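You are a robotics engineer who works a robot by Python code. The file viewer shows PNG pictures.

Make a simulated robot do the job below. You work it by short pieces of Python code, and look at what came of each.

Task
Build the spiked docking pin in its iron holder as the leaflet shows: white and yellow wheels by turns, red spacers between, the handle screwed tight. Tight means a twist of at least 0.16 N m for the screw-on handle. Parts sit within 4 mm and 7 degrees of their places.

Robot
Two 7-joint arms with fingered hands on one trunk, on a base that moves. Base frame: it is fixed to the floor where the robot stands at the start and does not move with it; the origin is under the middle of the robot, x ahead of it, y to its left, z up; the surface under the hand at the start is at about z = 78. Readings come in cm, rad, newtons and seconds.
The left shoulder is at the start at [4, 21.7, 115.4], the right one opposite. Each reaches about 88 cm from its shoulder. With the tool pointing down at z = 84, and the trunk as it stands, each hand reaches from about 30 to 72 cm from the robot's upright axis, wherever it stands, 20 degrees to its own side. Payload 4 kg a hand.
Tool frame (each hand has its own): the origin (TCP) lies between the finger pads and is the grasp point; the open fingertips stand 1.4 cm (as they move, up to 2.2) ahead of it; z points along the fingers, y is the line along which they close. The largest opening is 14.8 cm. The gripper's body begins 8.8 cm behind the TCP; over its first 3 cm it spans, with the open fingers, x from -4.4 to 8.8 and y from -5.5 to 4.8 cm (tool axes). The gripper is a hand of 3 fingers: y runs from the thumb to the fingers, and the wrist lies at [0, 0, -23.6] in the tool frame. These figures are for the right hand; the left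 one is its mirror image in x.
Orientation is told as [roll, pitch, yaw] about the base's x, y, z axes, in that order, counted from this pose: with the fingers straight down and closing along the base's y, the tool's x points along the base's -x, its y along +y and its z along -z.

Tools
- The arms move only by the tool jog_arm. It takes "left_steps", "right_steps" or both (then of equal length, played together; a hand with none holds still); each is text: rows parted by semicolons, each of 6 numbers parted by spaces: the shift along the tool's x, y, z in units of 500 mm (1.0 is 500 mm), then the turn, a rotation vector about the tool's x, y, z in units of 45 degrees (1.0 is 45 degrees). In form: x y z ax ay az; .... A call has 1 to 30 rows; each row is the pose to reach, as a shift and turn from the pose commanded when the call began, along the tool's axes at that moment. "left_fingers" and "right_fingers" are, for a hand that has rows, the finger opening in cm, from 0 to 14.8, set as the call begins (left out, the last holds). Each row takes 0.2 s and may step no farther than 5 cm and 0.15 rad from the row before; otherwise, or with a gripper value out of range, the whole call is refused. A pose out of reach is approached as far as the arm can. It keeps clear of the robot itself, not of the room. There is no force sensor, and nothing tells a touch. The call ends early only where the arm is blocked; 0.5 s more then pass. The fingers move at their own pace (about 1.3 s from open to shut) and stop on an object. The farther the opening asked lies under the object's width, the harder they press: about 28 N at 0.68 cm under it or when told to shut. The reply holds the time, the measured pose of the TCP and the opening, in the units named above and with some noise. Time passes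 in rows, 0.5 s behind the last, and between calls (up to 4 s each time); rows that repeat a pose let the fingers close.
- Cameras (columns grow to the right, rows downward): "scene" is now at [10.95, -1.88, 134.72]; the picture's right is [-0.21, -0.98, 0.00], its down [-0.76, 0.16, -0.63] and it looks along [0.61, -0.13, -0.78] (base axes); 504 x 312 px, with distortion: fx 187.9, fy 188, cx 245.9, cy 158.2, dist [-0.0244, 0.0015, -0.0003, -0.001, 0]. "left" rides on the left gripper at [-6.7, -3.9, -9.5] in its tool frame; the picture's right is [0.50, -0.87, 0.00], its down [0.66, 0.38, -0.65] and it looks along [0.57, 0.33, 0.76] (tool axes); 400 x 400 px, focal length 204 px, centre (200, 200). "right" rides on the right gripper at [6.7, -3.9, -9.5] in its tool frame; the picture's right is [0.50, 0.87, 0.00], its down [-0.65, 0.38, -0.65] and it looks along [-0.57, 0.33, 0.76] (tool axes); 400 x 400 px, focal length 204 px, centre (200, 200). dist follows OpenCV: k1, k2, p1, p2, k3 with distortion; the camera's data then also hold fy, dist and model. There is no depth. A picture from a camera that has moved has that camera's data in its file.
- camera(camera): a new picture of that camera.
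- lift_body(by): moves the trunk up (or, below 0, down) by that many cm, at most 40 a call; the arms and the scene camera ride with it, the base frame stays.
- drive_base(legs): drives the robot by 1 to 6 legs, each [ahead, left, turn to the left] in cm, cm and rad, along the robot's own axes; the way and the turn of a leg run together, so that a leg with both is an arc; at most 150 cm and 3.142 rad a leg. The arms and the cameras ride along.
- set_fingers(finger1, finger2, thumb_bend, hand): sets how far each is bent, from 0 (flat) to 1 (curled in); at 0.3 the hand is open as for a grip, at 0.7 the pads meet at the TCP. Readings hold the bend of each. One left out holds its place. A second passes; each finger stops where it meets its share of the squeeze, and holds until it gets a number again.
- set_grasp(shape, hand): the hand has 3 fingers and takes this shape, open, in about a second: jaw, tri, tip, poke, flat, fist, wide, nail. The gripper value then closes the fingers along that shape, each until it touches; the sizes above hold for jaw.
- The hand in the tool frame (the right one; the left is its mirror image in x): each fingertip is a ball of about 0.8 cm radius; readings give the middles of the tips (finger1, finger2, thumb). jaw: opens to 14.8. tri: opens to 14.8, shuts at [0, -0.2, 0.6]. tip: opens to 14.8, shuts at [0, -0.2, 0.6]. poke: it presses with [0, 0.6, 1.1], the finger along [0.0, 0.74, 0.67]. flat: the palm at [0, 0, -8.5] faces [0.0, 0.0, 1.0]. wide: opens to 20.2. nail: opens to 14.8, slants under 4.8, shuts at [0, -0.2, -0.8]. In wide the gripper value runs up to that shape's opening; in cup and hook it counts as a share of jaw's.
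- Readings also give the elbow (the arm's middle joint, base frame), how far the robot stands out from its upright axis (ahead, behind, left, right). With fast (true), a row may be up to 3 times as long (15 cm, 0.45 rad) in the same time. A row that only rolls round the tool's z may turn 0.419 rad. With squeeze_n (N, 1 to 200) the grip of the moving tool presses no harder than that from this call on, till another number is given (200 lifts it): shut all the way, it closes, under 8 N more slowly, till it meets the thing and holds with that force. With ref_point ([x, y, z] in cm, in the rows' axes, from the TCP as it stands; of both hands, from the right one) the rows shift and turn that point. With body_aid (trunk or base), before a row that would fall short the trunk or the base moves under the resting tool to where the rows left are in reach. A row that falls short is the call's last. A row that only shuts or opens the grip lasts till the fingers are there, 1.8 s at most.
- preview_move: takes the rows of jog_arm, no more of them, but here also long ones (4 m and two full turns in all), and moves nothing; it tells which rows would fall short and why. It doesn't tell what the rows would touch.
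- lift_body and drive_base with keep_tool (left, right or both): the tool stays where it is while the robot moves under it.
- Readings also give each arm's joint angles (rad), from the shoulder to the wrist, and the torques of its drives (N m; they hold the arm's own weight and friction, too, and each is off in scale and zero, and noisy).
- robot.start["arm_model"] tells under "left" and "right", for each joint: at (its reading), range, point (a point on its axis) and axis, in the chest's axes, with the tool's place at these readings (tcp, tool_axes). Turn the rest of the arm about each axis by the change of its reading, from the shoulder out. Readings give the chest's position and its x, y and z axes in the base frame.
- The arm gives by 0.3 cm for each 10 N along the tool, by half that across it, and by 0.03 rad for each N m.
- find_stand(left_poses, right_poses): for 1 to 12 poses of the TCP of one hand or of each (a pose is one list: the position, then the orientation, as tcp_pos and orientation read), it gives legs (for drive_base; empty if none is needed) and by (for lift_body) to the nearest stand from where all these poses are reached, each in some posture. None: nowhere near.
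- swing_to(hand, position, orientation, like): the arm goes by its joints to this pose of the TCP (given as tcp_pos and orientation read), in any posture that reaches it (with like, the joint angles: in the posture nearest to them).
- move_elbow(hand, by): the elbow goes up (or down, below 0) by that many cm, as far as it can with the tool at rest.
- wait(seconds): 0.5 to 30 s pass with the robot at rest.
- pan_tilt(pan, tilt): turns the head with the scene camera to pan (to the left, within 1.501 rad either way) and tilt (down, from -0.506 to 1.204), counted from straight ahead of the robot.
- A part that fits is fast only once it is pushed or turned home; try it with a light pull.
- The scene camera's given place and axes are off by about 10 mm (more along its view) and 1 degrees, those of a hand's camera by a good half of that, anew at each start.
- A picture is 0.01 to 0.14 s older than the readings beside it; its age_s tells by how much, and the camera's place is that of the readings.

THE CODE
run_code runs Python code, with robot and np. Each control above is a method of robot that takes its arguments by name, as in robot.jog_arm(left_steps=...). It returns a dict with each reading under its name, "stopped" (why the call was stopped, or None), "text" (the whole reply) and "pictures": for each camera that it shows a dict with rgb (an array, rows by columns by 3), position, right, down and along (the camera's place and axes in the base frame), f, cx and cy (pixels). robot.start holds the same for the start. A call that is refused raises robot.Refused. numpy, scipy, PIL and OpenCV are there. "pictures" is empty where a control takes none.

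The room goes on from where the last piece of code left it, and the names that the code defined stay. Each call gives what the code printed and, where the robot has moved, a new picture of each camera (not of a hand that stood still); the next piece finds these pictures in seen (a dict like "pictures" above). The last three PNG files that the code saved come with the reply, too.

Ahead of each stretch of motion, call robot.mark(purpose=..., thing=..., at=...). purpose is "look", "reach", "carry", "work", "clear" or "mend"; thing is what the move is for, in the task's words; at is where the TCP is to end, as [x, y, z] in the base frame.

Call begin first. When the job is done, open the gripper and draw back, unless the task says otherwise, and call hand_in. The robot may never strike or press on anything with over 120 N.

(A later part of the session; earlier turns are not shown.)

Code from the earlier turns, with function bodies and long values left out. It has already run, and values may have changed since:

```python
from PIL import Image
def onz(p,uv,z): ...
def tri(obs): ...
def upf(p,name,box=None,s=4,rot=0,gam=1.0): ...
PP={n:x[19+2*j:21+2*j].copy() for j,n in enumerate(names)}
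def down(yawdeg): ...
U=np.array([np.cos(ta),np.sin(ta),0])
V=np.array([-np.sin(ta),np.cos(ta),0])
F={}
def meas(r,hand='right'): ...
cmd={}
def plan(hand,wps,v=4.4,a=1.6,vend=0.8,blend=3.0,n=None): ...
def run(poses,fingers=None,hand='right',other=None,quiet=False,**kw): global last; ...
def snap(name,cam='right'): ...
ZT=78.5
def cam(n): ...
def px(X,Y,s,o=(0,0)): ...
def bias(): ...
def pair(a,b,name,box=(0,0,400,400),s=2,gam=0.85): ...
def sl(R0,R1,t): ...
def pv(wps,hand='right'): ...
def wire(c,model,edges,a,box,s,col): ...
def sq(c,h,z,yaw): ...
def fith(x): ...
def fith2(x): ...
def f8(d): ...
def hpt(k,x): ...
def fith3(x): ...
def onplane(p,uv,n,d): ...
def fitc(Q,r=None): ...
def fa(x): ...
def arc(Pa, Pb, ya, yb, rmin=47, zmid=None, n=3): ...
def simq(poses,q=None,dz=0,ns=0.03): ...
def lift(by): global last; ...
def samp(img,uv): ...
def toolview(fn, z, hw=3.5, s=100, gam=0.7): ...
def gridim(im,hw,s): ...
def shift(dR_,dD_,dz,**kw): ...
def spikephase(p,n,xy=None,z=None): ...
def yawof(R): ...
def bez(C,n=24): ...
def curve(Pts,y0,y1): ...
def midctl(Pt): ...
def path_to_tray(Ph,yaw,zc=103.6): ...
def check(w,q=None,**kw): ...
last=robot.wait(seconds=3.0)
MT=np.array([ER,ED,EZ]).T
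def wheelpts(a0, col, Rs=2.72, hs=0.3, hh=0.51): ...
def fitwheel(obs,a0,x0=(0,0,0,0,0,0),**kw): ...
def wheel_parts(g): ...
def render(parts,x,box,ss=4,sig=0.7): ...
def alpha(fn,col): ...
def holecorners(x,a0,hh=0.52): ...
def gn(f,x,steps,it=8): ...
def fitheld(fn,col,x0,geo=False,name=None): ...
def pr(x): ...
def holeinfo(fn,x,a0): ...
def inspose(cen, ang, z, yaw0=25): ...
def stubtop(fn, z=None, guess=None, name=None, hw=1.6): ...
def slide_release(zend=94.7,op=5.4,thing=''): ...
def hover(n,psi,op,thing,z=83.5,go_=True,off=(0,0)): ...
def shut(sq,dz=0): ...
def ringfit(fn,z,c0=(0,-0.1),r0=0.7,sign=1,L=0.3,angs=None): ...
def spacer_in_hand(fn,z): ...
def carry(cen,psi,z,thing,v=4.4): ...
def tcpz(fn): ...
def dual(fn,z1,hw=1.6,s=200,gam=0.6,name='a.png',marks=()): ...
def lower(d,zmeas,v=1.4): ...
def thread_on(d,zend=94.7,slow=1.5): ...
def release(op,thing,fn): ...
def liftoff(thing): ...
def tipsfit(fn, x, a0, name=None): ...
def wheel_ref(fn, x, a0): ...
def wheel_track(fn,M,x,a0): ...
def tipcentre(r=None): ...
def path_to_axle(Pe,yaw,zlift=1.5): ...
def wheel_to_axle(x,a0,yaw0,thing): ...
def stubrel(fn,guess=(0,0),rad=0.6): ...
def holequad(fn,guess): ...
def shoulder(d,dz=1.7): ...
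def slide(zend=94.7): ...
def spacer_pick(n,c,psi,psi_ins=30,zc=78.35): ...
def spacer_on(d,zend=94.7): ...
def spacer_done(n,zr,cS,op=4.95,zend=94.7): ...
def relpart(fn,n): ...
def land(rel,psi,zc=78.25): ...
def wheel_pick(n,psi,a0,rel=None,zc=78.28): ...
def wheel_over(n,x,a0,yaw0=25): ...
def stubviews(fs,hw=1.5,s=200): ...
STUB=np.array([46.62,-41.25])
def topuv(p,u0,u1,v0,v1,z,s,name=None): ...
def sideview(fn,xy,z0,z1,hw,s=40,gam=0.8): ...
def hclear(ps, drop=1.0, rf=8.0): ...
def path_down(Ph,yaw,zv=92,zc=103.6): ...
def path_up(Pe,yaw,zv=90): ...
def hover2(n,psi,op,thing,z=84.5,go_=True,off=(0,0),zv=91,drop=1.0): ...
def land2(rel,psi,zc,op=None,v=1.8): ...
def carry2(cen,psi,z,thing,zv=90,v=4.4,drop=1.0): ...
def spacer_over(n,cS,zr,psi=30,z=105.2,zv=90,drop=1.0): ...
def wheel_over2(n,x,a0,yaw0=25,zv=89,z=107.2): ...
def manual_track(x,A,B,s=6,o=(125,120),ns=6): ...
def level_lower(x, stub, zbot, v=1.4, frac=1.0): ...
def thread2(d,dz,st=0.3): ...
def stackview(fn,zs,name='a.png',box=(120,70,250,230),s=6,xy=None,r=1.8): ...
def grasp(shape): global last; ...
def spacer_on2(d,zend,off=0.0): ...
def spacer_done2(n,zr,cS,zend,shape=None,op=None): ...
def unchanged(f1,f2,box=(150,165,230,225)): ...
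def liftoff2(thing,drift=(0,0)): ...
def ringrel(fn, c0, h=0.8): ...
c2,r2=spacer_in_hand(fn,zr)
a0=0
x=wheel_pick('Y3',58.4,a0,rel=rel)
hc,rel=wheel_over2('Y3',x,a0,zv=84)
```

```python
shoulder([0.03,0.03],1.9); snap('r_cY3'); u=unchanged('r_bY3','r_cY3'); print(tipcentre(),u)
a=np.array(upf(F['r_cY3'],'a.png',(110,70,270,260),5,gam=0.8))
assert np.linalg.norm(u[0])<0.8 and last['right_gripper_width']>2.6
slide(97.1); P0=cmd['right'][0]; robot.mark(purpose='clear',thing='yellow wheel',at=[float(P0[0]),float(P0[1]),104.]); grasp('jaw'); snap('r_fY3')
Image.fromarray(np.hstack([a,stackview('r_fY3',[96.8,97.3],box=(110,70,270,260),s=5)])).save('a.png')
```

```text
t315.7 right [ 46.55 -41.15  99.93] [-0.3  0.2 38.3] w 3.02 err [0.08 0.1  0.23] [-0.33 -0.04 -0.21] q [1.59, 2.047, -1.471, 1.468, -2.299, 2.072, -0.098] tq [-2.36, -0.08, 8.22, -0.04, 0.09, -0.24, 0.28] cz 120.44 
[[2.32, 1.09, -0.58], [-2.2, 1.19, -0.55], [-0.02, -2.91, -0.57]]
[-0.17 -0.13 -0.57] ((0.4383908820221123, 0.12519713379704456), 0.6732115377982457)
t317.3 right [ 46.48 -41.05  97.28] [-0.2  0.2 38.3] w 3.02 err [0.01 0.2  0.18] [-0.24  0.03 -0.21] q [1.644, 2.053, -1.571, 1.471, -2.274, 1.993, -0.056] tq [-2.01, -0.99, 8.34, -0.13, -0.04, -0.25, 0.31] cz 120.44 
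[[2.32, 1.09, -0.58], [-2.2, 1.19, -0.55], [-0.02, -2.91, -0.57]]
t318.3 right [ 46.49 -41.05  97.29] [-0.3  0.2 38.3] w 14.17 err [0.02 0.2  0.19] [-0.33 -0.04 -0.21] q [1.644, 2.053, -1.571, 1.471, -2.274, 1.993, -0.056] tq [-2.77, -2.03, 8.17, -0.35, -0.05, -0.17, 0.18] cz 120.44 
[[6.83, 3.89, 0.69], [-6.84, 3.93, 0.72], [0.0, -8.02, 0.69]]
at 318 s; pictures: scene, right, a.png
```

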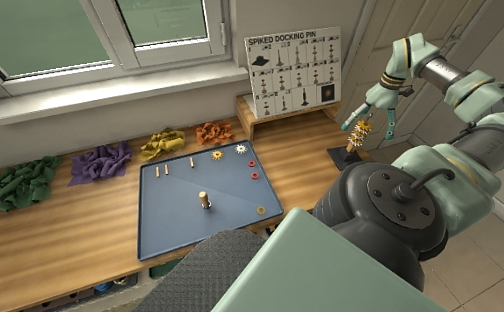

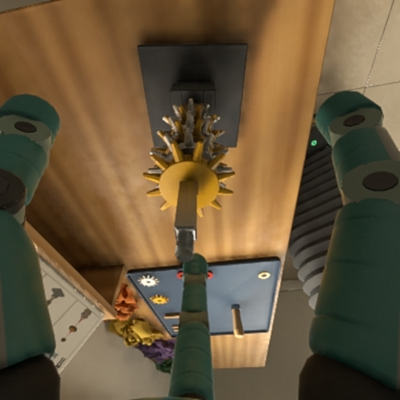

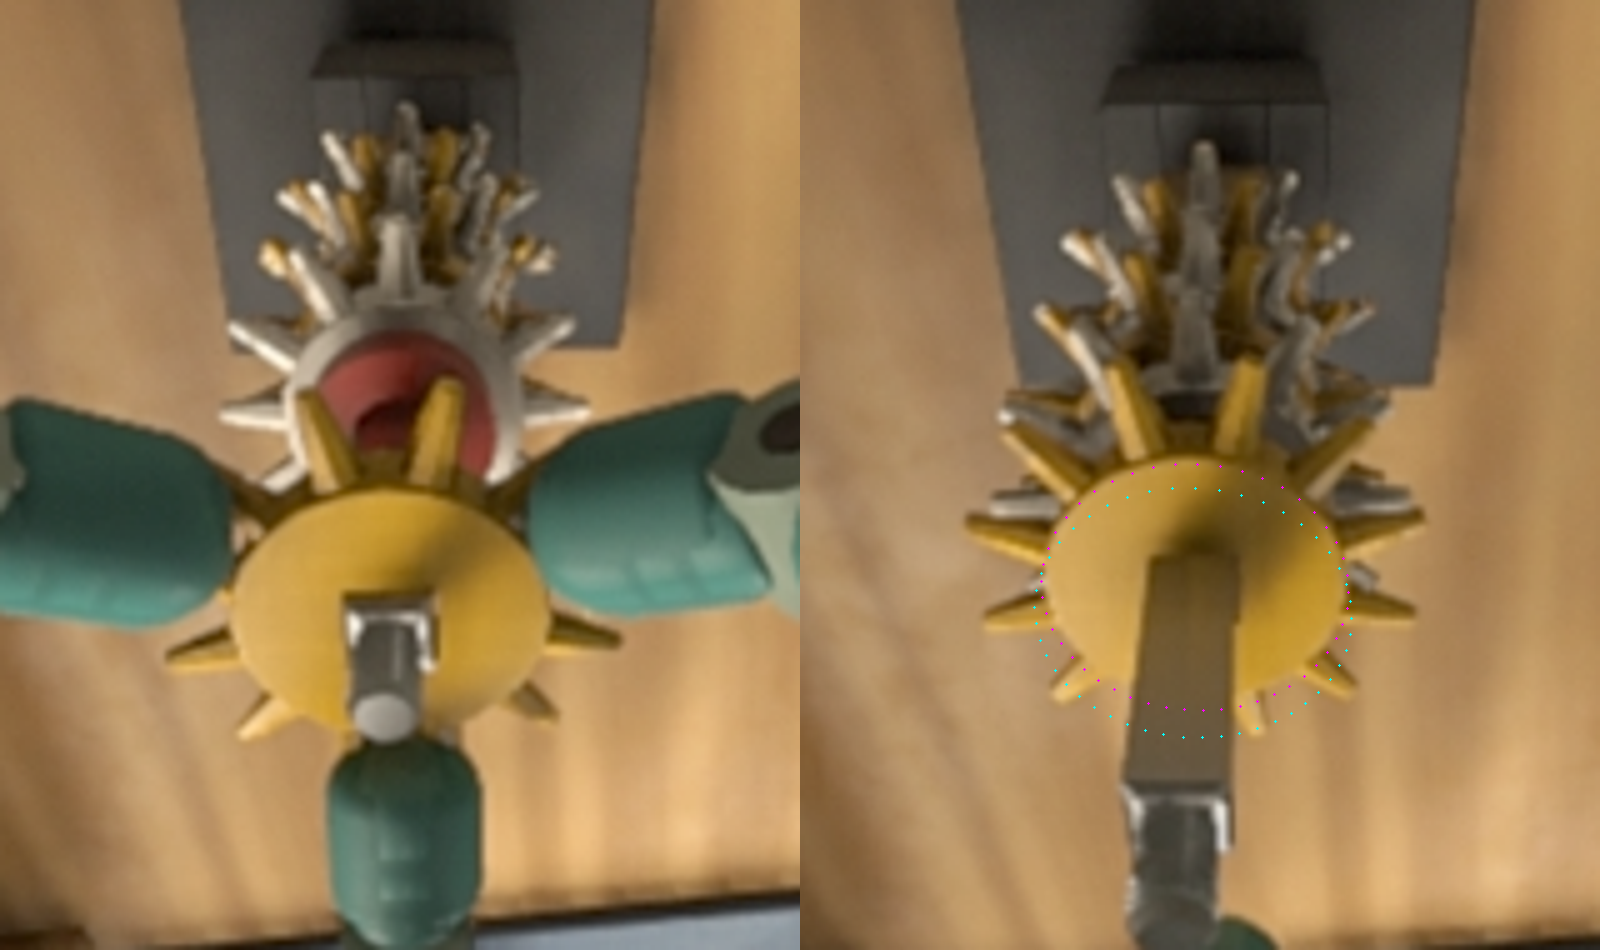

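```python
c=hover2('R7',47.4,7.0,'red spacer',z=85.0,zv=88,drop=2.0); rel=relpart('r_hR7','R7')
p=dict(cam('r_hR7')); p['rgb']=255*(p['rgb']/255.)**0.7
Image.fromarray(topuv(p,56,81,3,26,ZT+0.75,42)).save('b.png'); print('cam uv',p['position']@np.r_[U[:2],0],p['position']@np.r_[V[:2],0],p['position'][2],'part',c[0]@U[:2],c[0]@V[:2])
```

```text
rows 16 margins [1.36 0.53 1.   0.57 0.57 0.63 1.86] err 0.0 umax 65.0 z near handle None qend [ 1.24  1.3  -1.56  1.85 -2.2   1.55  1.14] every row is in reach
handle gap 15.54
t322.2 right [65.5  -5.18 85.3 ] [-0.2  0.1 47.1] w 7.05 err [0.09 0.04 0.3 ] [-0.2  -0.13 -0.3 ] q [1.29, 1.312, -1.614, 1.873, -2.194, 1.538, 1.168] tq [14.18, 3.22, 8.46, -0.57, 0.07, -0.3, 0.22] cz 120.56 
[[3.73, 2.13, 0.6], [-3.65, 2.18, 0.55], [0.01, -4.28, 0.65]]
R7 [65.41016029 -5.22121401] (array([65.46814345, -5.13149355]), np.float64(78.94773619627087), np.float64(1.5001502909106808))
R7 rel [-0.12 -0.  ] via world [-0.03  0.05]
cam uv 64.54731856623565 2.077283302745412 94.39708989162641 part 65.01085920294241 9.27352244980097
at 322 s; pictures: scene, right, a.png, b.png
```

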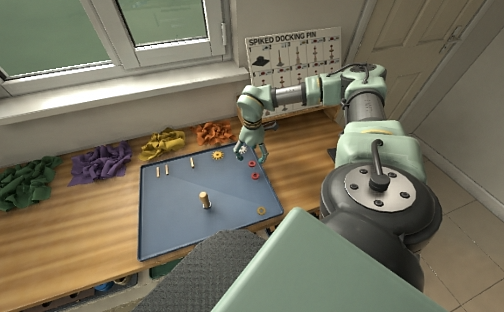

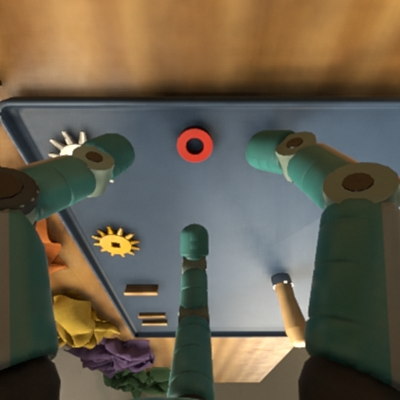

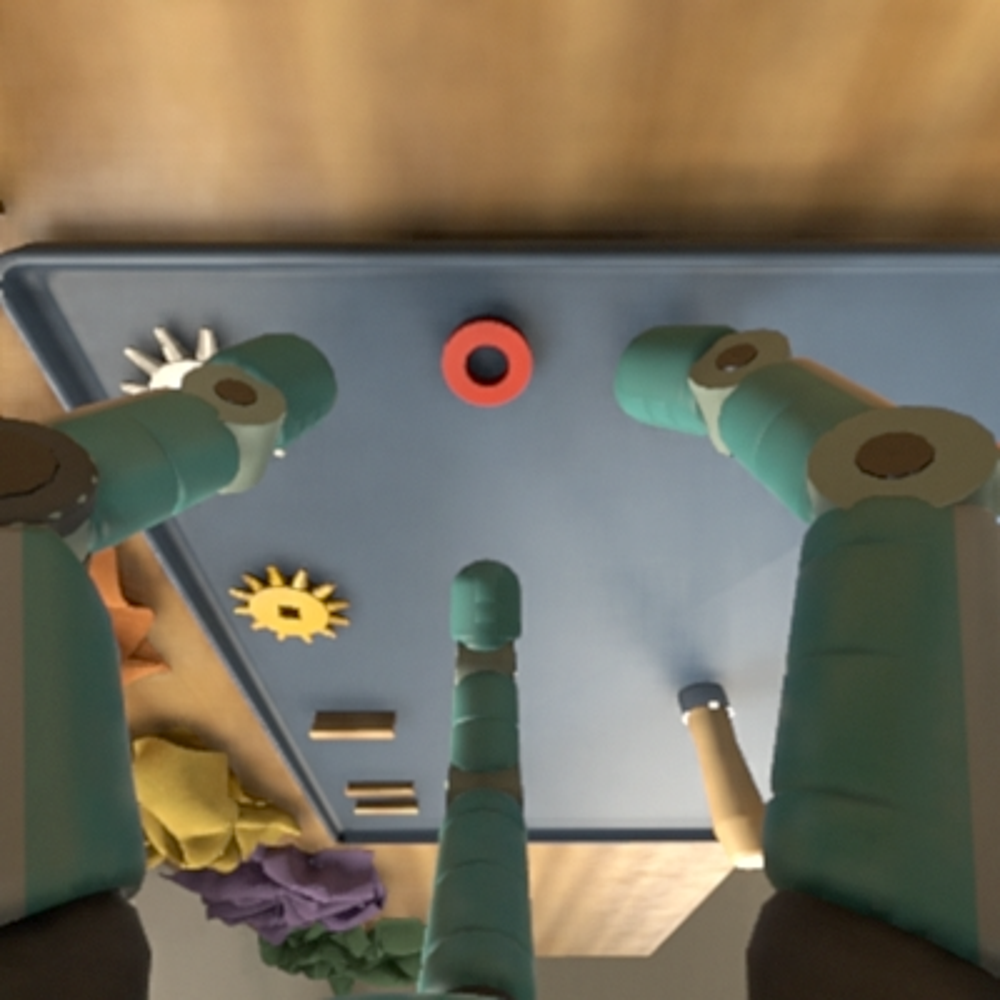

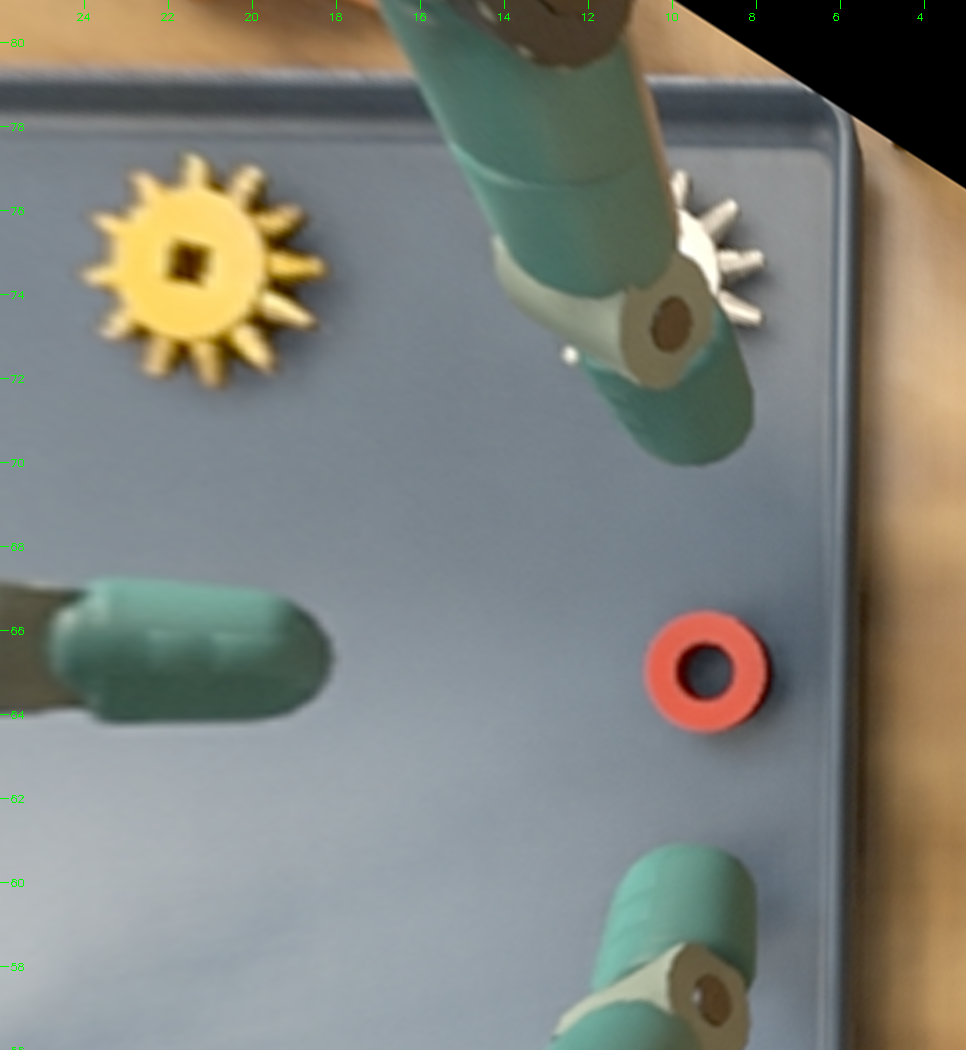

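```python
land2(rel+0.03*V[:2],47.4,79.68,op=3.8,v=1.5)
assert last['right_tcp_pos'][2]<80.15
shut(3); fn='r_gR7'; snap(fn); zr=tcpz(fn)-ZT-0.8; cS,r2=spacer_in_hand(fn,zr); print(zr,tipcentre())
assert 2.1<last['right_gripper_width']<2.95 and np.linalg.norm(cS)<0.4
liftoff2('red spacer'); fn='r_uR7'; snap(fn); c2,r2=spacer_in_hand(fn,zr); Image.fromarray(np.hstack([gridim(toolview(f,zr,3.2,110),3.2,110) for f in ('r_gR7',fn)])).save('b.png')
assert last['right_gripper_width']>2.0 and np.linalg.norm(c2-cS)<0.25 and abs(r2-1.4)<0.08
cS,rel=spacer_over('R7',c2,zr,psi=30,z=106.7,zv=85,drop=2.0)
```

```text
t323.8 right [65.34 -5.14 79.96] [-0.2  0.1 47.1] w 4.18 err [0.04 0.05 0.28] [-0.2  -0.13 -0.3 ] q [1.166, 1.267, -1.625, 1.806, -2.204, 1.388, 1.227] tq [13.52, 3.88, 7.01, -0.38, -0.05, -0.22, 0.35] cz 120.57 
[[2.25, 1.29, 0.52], [-2.33, 1.29, 0.5], [0.04, -2.78, 0.45]]
ball heights [0.94, 0.96, 1.01]
t324.8 right [65.38 -5.19 79.93] [-0.3  0.1 47.1] w 3.51 err [0.08 0.   0.25] [-0.28 -0.21 -0.3 ] q [1.166, 1.267, -1.625, 1.805, -2.206, 1.388, 1.229] tq [14.56, 3.92, 6.3, 0.99, 0.19, -0.04, 0.27] cz 120.57 
[[1.81, 1.1, 0.44], [-1.92, 1.09, 0.48], [0.04, -2.4, 0.48]]
ball heights [0.99, 0.95, 0.95]
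r_gR7 hole [-0.12 -0.05] 0.71 0.012 outer [-0.13 -0.05] 1.414 0.018
0.6119995179242863 [-0.07 -0.01  0.47]
Traceback (most recent call last):
  File "code151", line 5, in <module>
    assert 2.1<last['right_gripper_width']<2.95 and np.linalg.norm(cS)<0.4
           ^^^^^^^^^^^^^^^^^^^^^^^^^^^^^^^^^^^^^^^^^^^^^^^^^^^^^^^^^^^^^^^
AssertionError
at 325 s; pictures: scene, right
```

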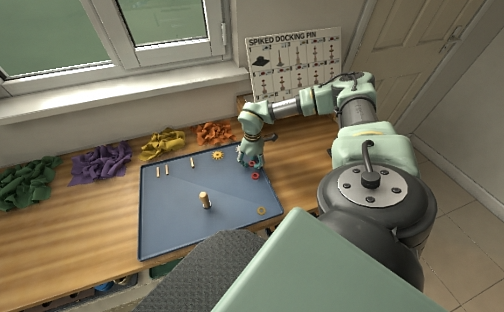

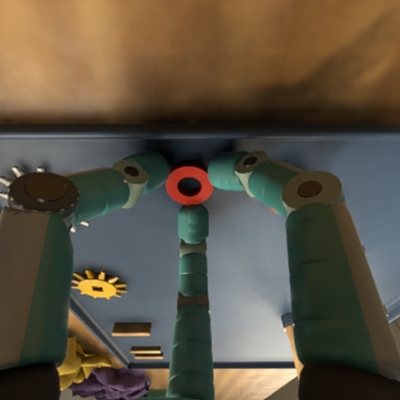

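```python
robot.mark(purpose='carry',thing='red spacer',at=[float(STUB[0]),float(STUB[1]),107.])
P0,R0_=cmd['right']; run([(P0+[0,0,z],R0_) for z in (0.1,0.16,0.2,0.25,0.5,1.0,1.8,2.6,3.2)]); print(last['right_fingertips'])
fn='r_uR7'; snap(fn); c2,r2=spacer_in_hand(fn,zr); Image.fromarray(np.hstack([gridim(toolview(f,zr,3.2,110),3.2,110) for f in ('r_gR7',fn)])).save('b.png')
```

```text
t327.4 right [65.28 -5.09 82.95] [-0.3  0.1 47.3] w 2.85 err [-0.02  0.1   0.07] [-0.32 -0.18 -0.13] q [1.225, 1.299, -1.604, 1.854, -2.204, 1.48, 1.194] tq [15.65, 4.14, 8.15, 0.63, 0.12, -0.08, 0.21] cz 120.57 
[[1.57, 0.86, 0.45], [-1.68, 0.97, 0.46], [-0.02, -2.14, 0.6]]
r_uR7 hole [-0.11 -0.07] 0.704 0.016 outer [-0.08 -0.06] 1.417 0.012
at 327 s; pictures: scene, right, b.png
```

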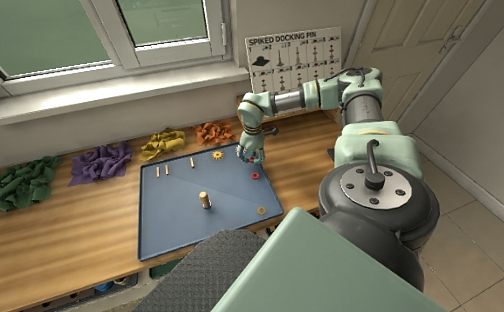

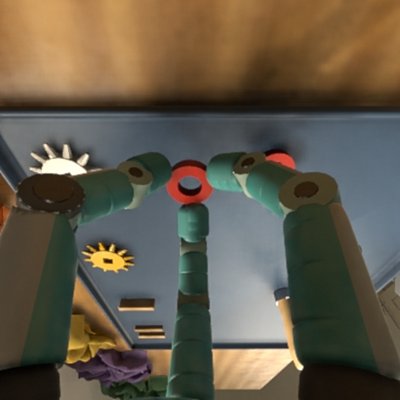

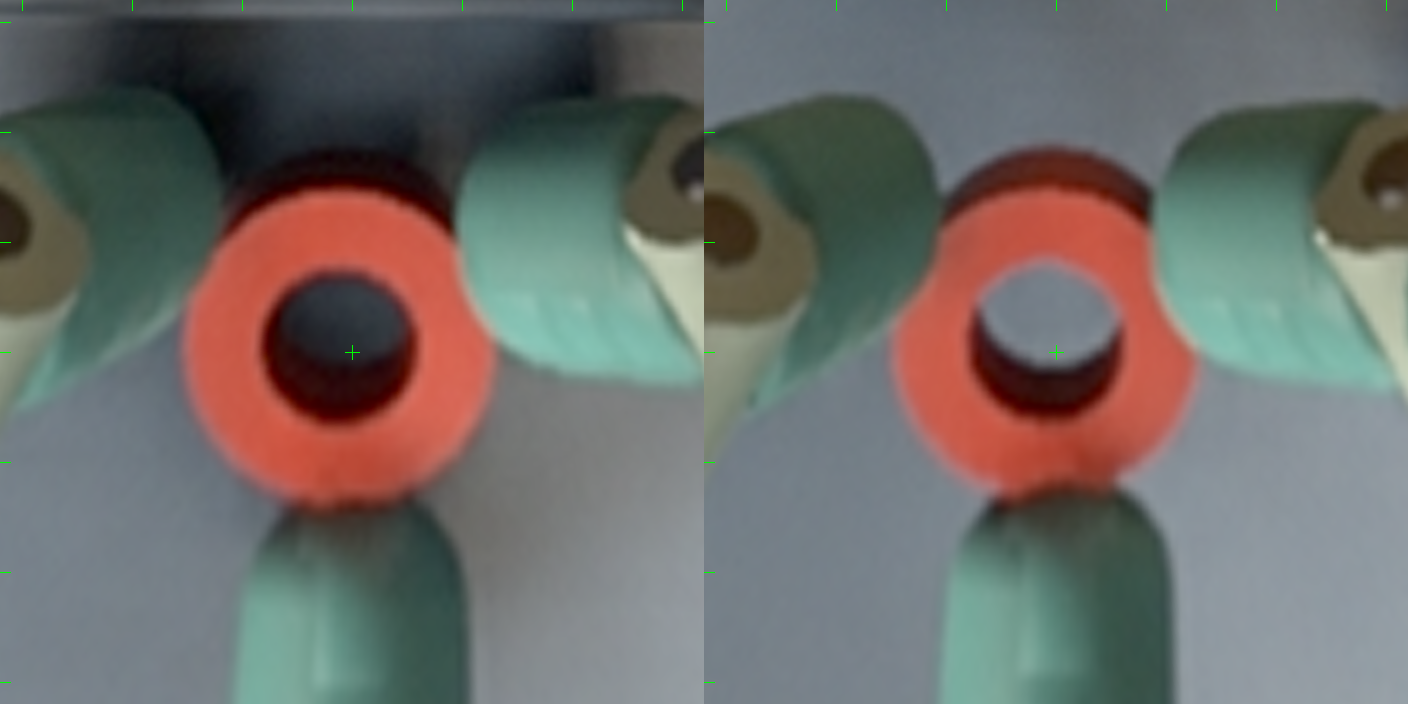

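```python
cS,rel=spacer_over('R7',c2,zr,psi=30,z=106.6,zv=85,drop=2.0)
```

```text
rows 15 margins [1.39 0.54 0.97 0.56 0.52 0.54 1.84] err 0.0 umax 64.9 z near handle None qend [ 1.35  2.03 -1.2   1.4  -2.28  2.19 -0.04] every row is in reach
handle gap 15.46
t331.3 right [ 46.62 -41.13 106.63] [ 0.1  0.1 30.1] w 2.77 err [0.   0.07 0.23] [0.02 0.08 0.08] q [1.361, 2.035, -1.178, 1.412, -2.313, 2.239, -0.068] tq [-1.06, 3.59, 8.55, -0.72, 0.09, -0.18, 0.33] cz 120.14 
[[1.54, 0.97, 0.48], [-1.68, 0.97, 0.46], [0.04, -2.14, 0.55]]
r_aR7 hole [-0.07 -0.2 ] 0.767 0.022 outer [-0.11 -0.21] 1.259 0.012
r_aR7 stub rel [-0.11 -0.2 ] score 0.171 z 4.92 world [ 46.62 -41.36]
at 331 s; pictures: scene, right, a.png
```

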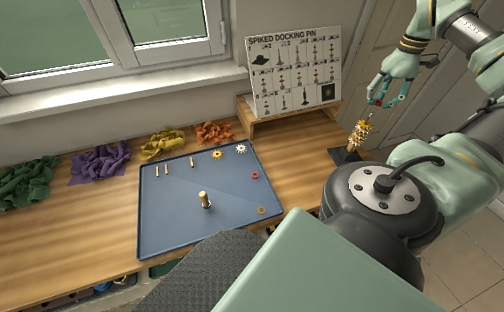

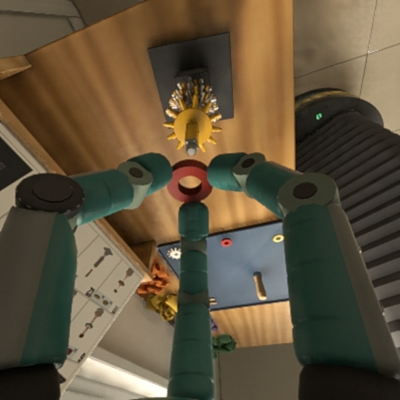

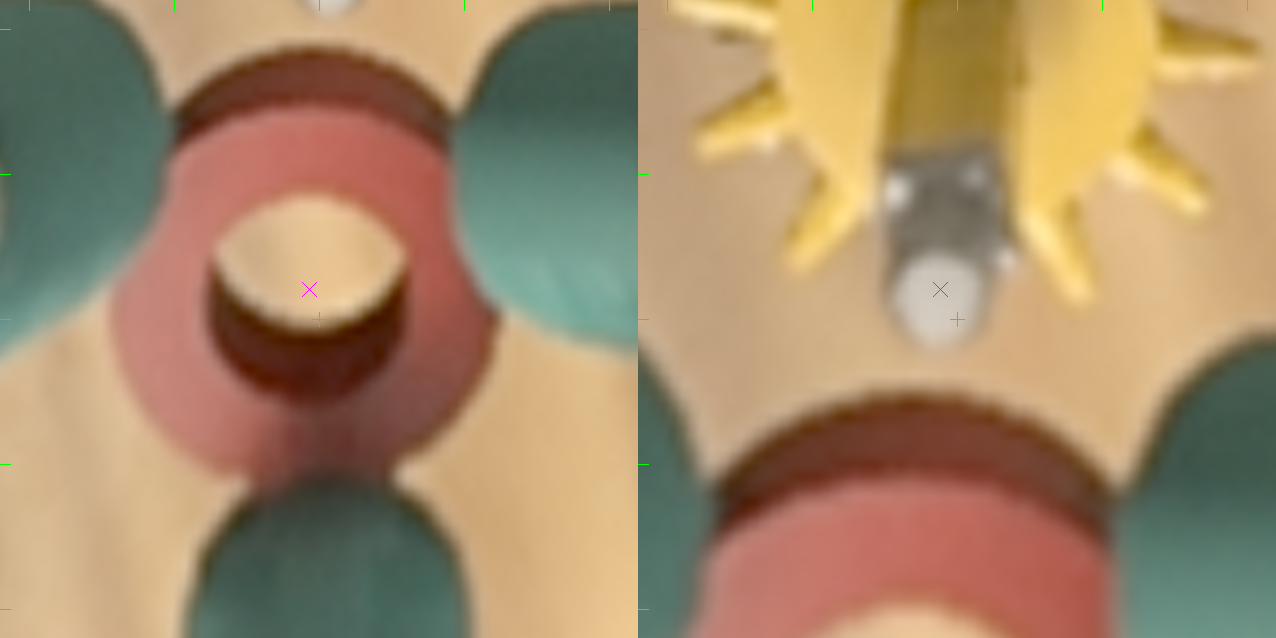

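```python
spacer_on2([-0.05,0.0],98.65,1.4); spacer_done2('R7',zr,cS,98.65,shape='nail')
snap('s_n2','scene')
ims=[np.array(upf(F['s_n2'],'a.png',(215,70,315,170),7,gam=0.8)),np.array(upf(F['r_fY3'],'a.png',(60,220,200,360),5,gam=0.7))]
Image.fromarray(np.hstack(ims)).save('a.png')
```

```text
t334.0 right [ 46.73 -41.09  98.86] [-0.1  0.1 30.1] w 2.89 err [0.07 0.14 0.21] [-0.08  0.02  0.08] q [1.606, 2.042, -1.51, 1.463, -2.281, 2.039, 0.066] tq [-1.48, -0.55, 7.9, -0.1, 0.12, -0.3, 0.28] cz 120.5 
[[1.68, 0.91, 0.51], [-1.63, 1.01, 0.4], [0.04, -2.14, 0.55]]
r_dR7 hole [-0.08 -0.12] 0.736 0.024 outer [-0.1  -0.06] 1.473 0.026
t334.9 right [ 46.7  -41.09  98.86] [-0.1  0.2 30.1] w 13.84 err [0.04 0.14 0.21] [-0.14  0.12  0.08] q [1.606, 2.044, -1.51, 1.463, -2.281, 2.039, 0.066] tq [-2.34, -1.3, 8.69, -0.37, -0.03, -0.23, 0.32] cz 120.5 
[[6.83, 4.0, 0.7], [-6.83, 3.87, 0.68], [-0.02, -7.95, 0.68]]
at 335 s; pictures: scene, right, b.png, a.png
```

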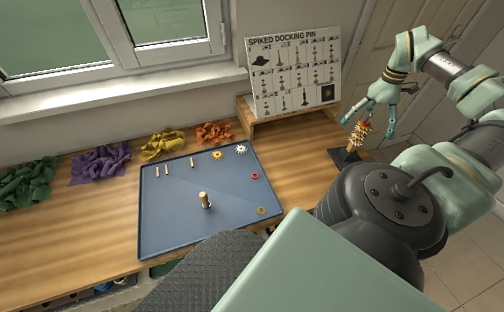

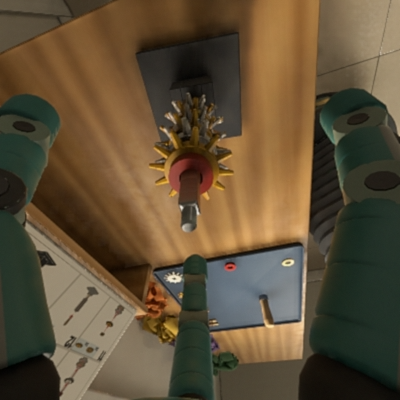

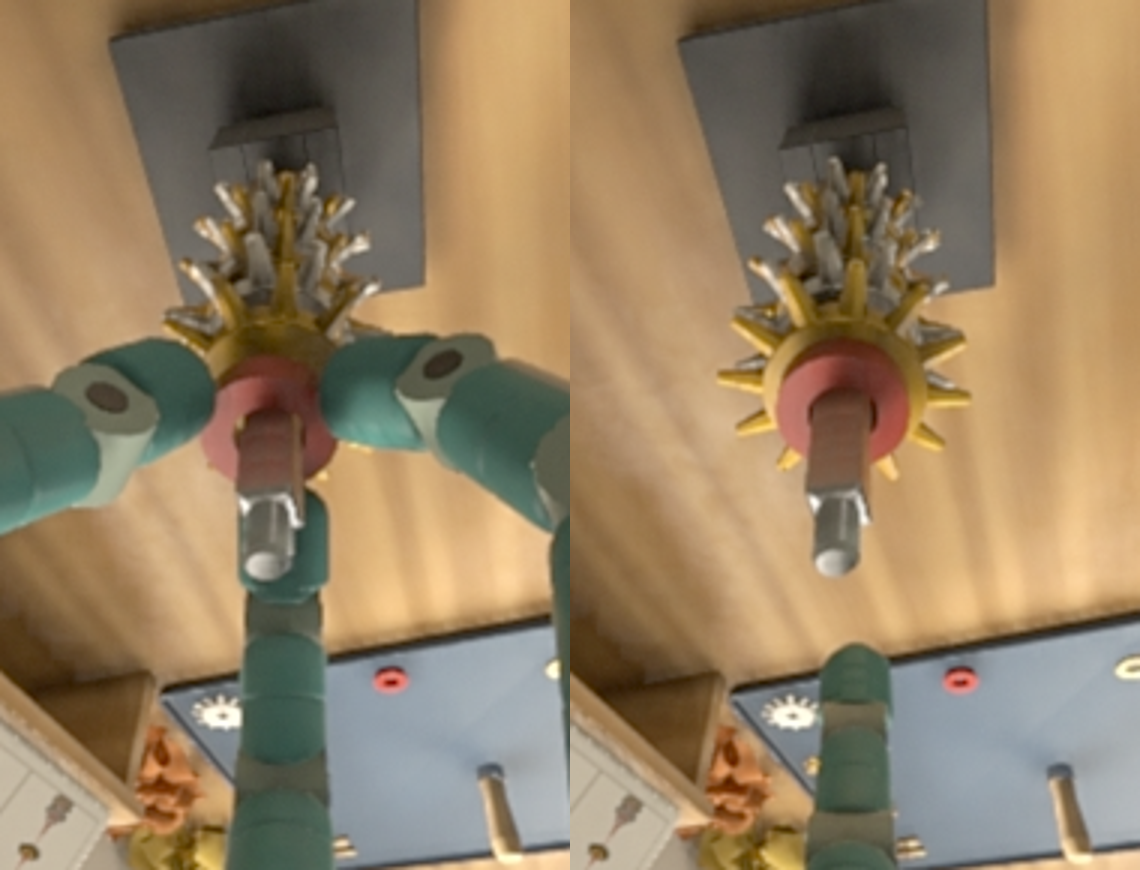

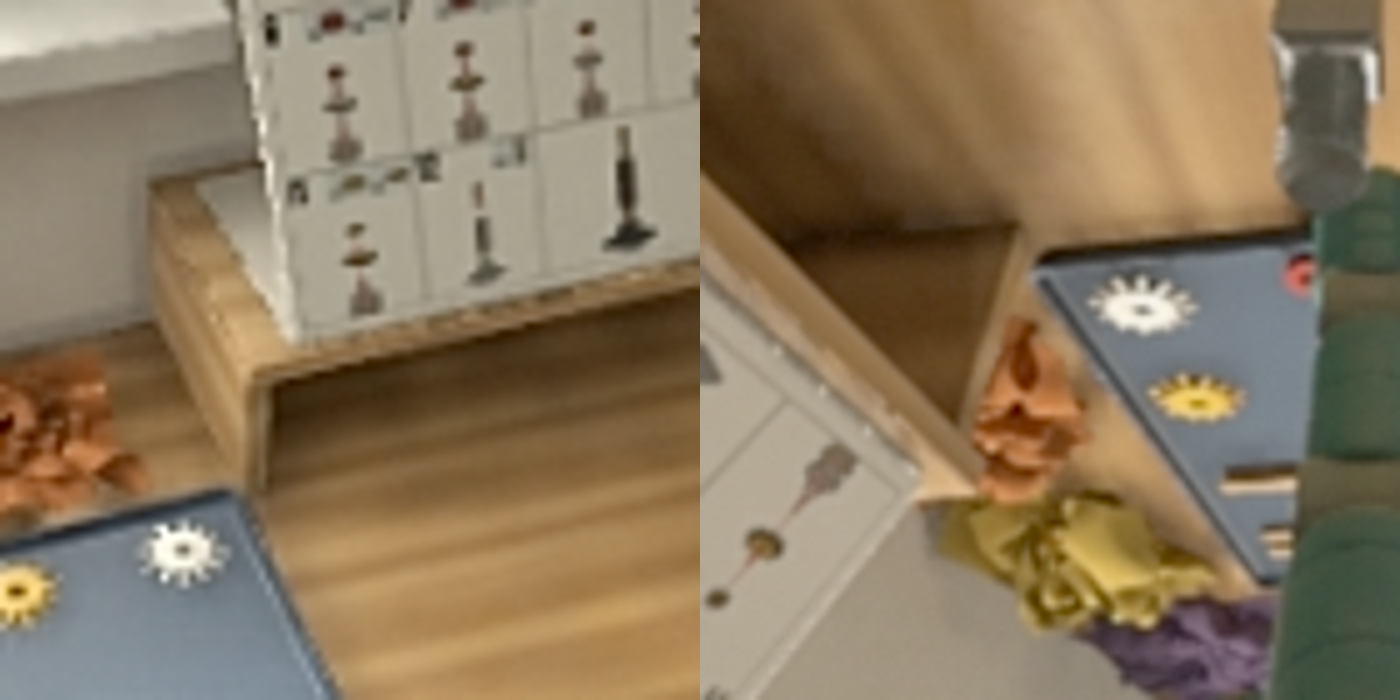

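```python
S=cam('s_n2'); Hh=cam('r_fY3')
def uvz(P): return np.round([P[:2]@U[:2],P[:2]@V[:2],P[2]],1)
for nm,a,b in (('shelf top',(248,378),(285,492)),('shelf foot',(248,488),(335,240)),('leaflet bl',(295,342),(215,478)),('W4',(183,549),(443,310))):
    r=tri([(S,px(*a,7,(215,70))),(Hh,px(*b,5,(60,220)))]); P=r[0] if isinstance(r,tuple) else r; print(nm,uvz(P),r[1] if isinstance(r,tuple) else '')
print('foot on table',uvz(onz(Hh,px(335,240,5,(60,220)),78.2)),uvz(onz(S,px(248,488,7,(215,70)),78.2)))
for z in (105,110,115): print(z,uvz(onz(S,np.array([245.,37.]),z)))
```

```text
shelf top [77.5  5.5 89.6] [array([0. , 0.2]), array([-0.3,  0.3])]
shelf foot [78.7  4.9 78.5] [array([0.3, 1.2]), array([-2. ,  1.7])]
leaflet bl [78.7  2.  90.3] [array([0.1, 0.4]), array([-0.8,  0.7])]
W4 [74.7 10.8 79.1] [array([0.2, 0.6]), array([-0.9,  0.8])]
foot on table [78.1  4.7 78.2] [79.7  4.6 78.2]
105 [130.1 -11.  105. ]
110 [114.5  -5.6 110. ]
115 [ 98.9  -0.3 115. ]
at 335 s; pictures: none, as the robot has not moved
```

```python
def sclear(ps,rf=8.3):
    # least gap of fingers, body and camera to the shelf and the leaflet on it
    g=99; arg=None
    for P,R in ps:
        y=yawof(R); pts=[]
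        for az in (270,150,30):
            e=np.array([np.cos(np.radians(y+az)),np.sin(np.radians(y+az)),0])
            pts+=[(P+r*e+[0,0,z],1.3) for r,z in ((4.5,-0.5),(5.8,1.5),(rf-1.3,4.5),(5.5,7),(4.3,9.5))]
        e=np.array([np.cos(np.radians(y+210)),np.sin(np.radians(y+210)),0]); pts+=[(P+7.75*e+[0,0,10.5],3.0)]+[(P+[0,0,z],r) for z,r in ((11,4.6),(16,5),(23.6,6))]
        for Q,r in pts:
            u,v,z=Q[:2]@U[:2],Q[:2]@V[:2],Q[2]
            d1=np.linalg.norm([max(77.5-u,0),max(v-5.5,0),max(z-89.8,0)])-r
            d2=np.linalg.norm([max(78.7+0.25*max(z-90,0)-u,0),max(v-2.3,0),max(90-z,0)])-r
            if min(d1,d2)<g: g=min(d1,d2); arg=np.round([u,v,z],1)
    return round(float(g),2),arg
off=0.3*(V[:2]-U[:2])
w=path_down(np.r_[PP['W4']+off,84.5],-15.2,92); check(w); ps=plan('right',w,blend=2,v=1.0); print(sclear(ps))
print(sclear([(np.r_[PP['W4']+off,79.2],down(-15.2))],7.0), sclear([(np.r_[73*U[:2]+13*V[:2],78.5],down(-15.2))]))
```

```text
rows 18 margins [1.39 0.53 1.08 0.77 0.52 0.57 1.08] err 0.0 umax 74.3 z near handle None qend [ 1.13  1.09 -1.31  1.41 -2.26  1.69  1.92] every row is in reach
(2.2, array([74. ,  5.1, 89.8]))
(1.74, array([74.3, 10.9, 90.2])) (3.54, array([72.7,  6. , 83. ]))
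at 335 s; pictures: scene
```

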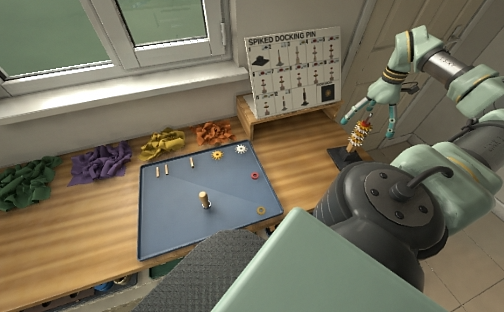

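```python
c=hover2('W4',-15.2,6.5,'white wheel',z=84.5,zv=92,off=off); rel=relpart('r_hW4','W4'); print(spikephase(cam('r_hW4'),'W4',c[0]))
p=dict(cam('r_hW4')); p['rgb']=255*(p['rgb']/255.)**0.7
Image.fromarray(topuv(p,66,83,1,26,ZT+0.75,42)).save('b.png'); print('part',c[0]@U[:2],c[0]@V[:2])
```

```text
rows 18 margins [1.39 0.53 1.08 0.77 0.52 0.57 1.08] err 0.0 umax 74.3 z near handle None qend [ 1.13  1.09 -1.31  1.41 -2.26  1.69  1.92] every row is in reach
handle gap 18.69
t339.2 right [74.83 -5.47 84.62] [ -0.1  -0.2 -15.2] w 6.71 err [-0.03  0.05  0.12] [-0.12 -0.21  0.02] q [1.161, 1.112, -1.346, 1.452, -2.243, 1.679, 1.943] tq [18.55, 4.35, 8.62, 0.75, 0.05, -0.23, 0.32] cz 120.41 
[[3.07, 1.83, 0.05], [-3.1, 1.85, 0.04], [-0.04, -3.99, 0.48]]
W4 [75.0892493  -5.88222121] (array([75.17316412, -5.8335418 ]), np.float64(78.84773619627086), np.float64(2.538853125964903))
W4 rel [ 0.25 -0.46] via world [ 0.34 -0.36]
(np.float64(0.4455556428444664), np.float64(0.03505748560281957))
part 74.6352986290086 10.70546645779929
at 339 s; pictures: scene, right, a.png, b.png
```

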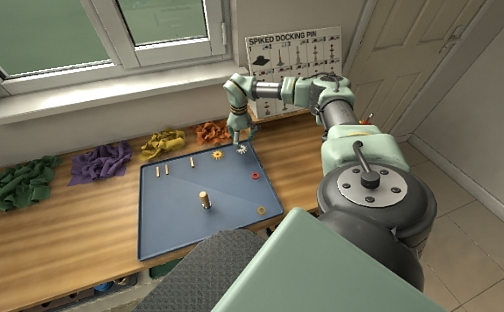

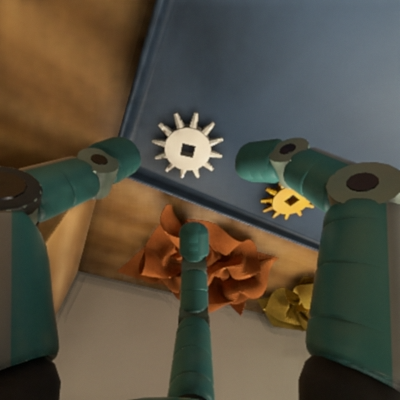

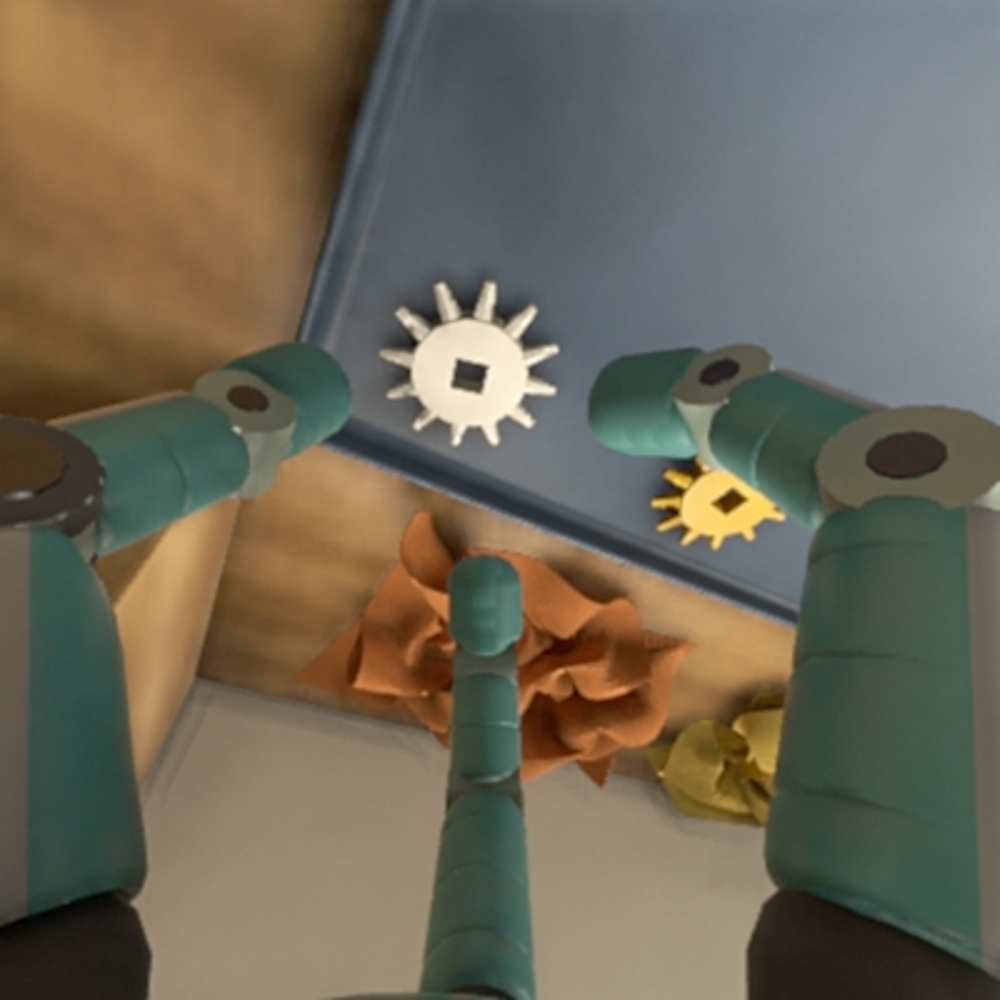

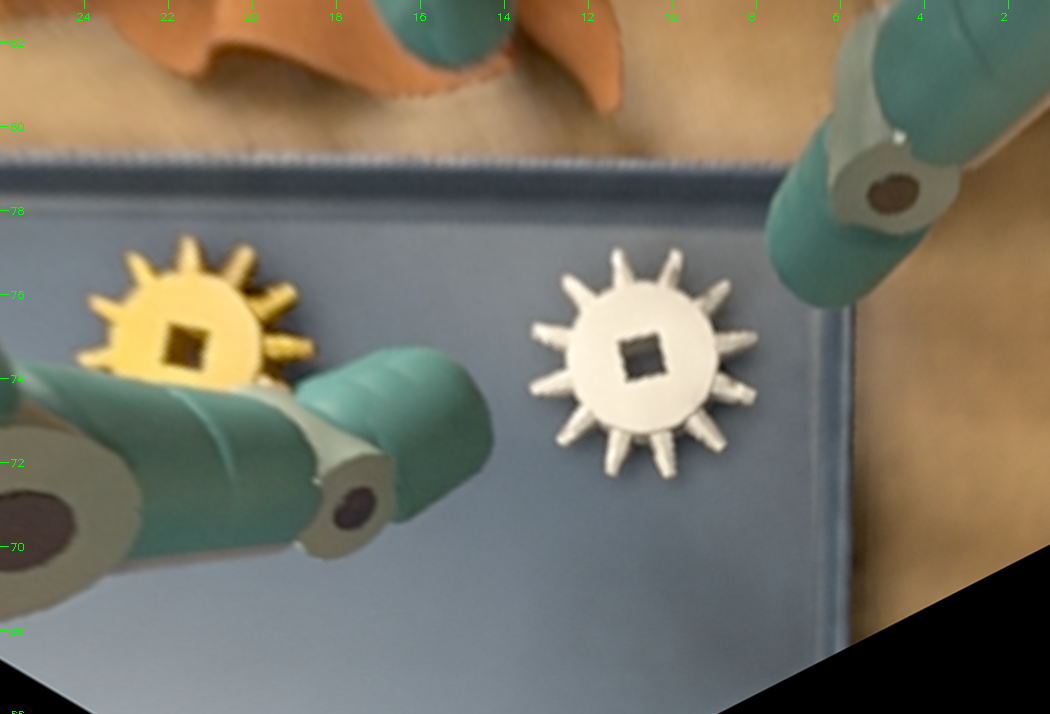

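```python
P0,R0=cmd['right']; A=np.r_[P0[:2]+rel+0.2*(V[:2]-U[:2]),78.92]; B=A+np.r_[-1.9*U[:2]+2.3*V[:2],0]
robot.mark(purpose='work',thing='white wheel',at=list(map(float,B)))
ps=plan('right',[(A+[0,0,2.0],None),(A,None)],v=1.4,a=0.6,vend=0.2,blend=0.8)+[(A+(B-A)*t,R0) for t in (0.06,0.2,0.4,0.6,0.8,0.94,1.0)]
run(ps,fingers=0.5,squeeze_n=10); print(last['right_fingertips']); snap('r_sW4'); upf(F['r_sW4'],'a.png',(70,90,330,300),4,gam=0.8)
```

```text
t342.5 right [73.66 -2.91 79.2 ] [ -0.1  -0.3 -15.1] w 0.54 err [0.05 0.17 0.28] [-0.15 -0.32  0.07] q [1.04, 1.056, -1.332, 1.457, -2.267, 1.564, 2.058] tq [17.56, 4.93, 6.59, 0.62, 0.2, -0.08, 0.31] cz 120.41 
[[0.9, 0.61, -0.7], [-0.86, 0.55, -0.85], [0.0, -1.04, -0.73]]
at 342 s; pictures: scene, right, a.png
```

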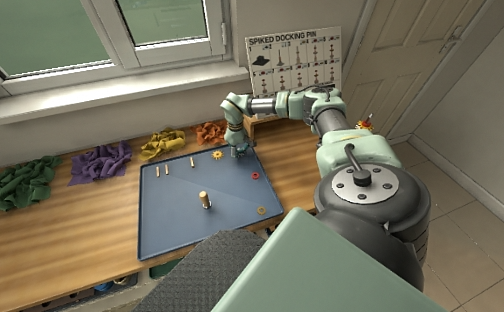

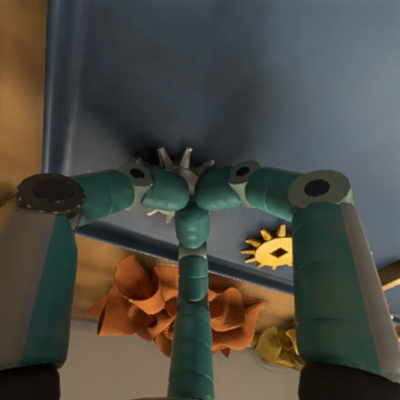

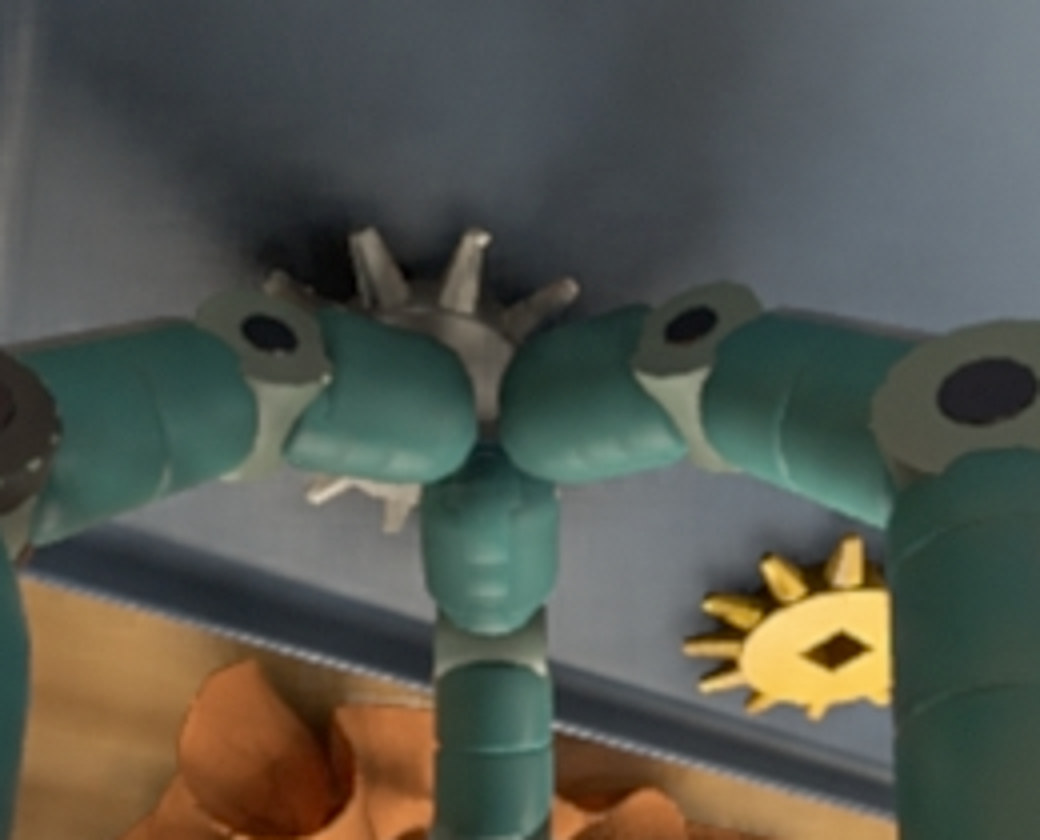

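```python
P0,R0=cmd['right']; robot.mark(purpose='reach',thing='white wheel',at=[float(P0[0]),float(P0[1]),78.6])
run([(P0+[0,0,z],R0) for z in (0.6,1.3,1.8,2.0)],fingers=4.95,squeeze_n=10); print(last['right_fingertips']); fn='r_tW4'; snap(fn)
z=tcpz(fn)-ZT-0.7; xw=fitheld(fn,'W',[-0.9,0.1,z,0,0,0],geo=True); P,R=meas(last); w=R@MT@xw[:3]; print(pr(xw),'rel',np.round(w,2),'uv',uvz(P+w))
Image.fromarray(gridim(toolview(fn,z,8,60),8,60)).save('a.png')
```

```text
t343.8 right [73.69 -3.04 81.24] [ -0.1  -0.2 -15.1] w 5.01 err [0.08 0.04 0.32] [-0.12 -0.21  0.07] q [1.077, 1.075, -1.332, 1.491, -2.271, 1.611, 2.051] tq [20.33, 5.72, 7.69, 0.51, 0.03, -0.15, 0.21] cz 120.41 
[[2.85, 1.7, -0.73], [-2.98, 1.71, -0.71], [-0.03, -3.12, -0.67]]
[-0.97  0.04  1.97] [0.  0.  1.9] rel [ 0.3  -0.93 -1.97] uv [73.1 12.3 79.3]
at 344 s; pictures: scene, right, a.png
```

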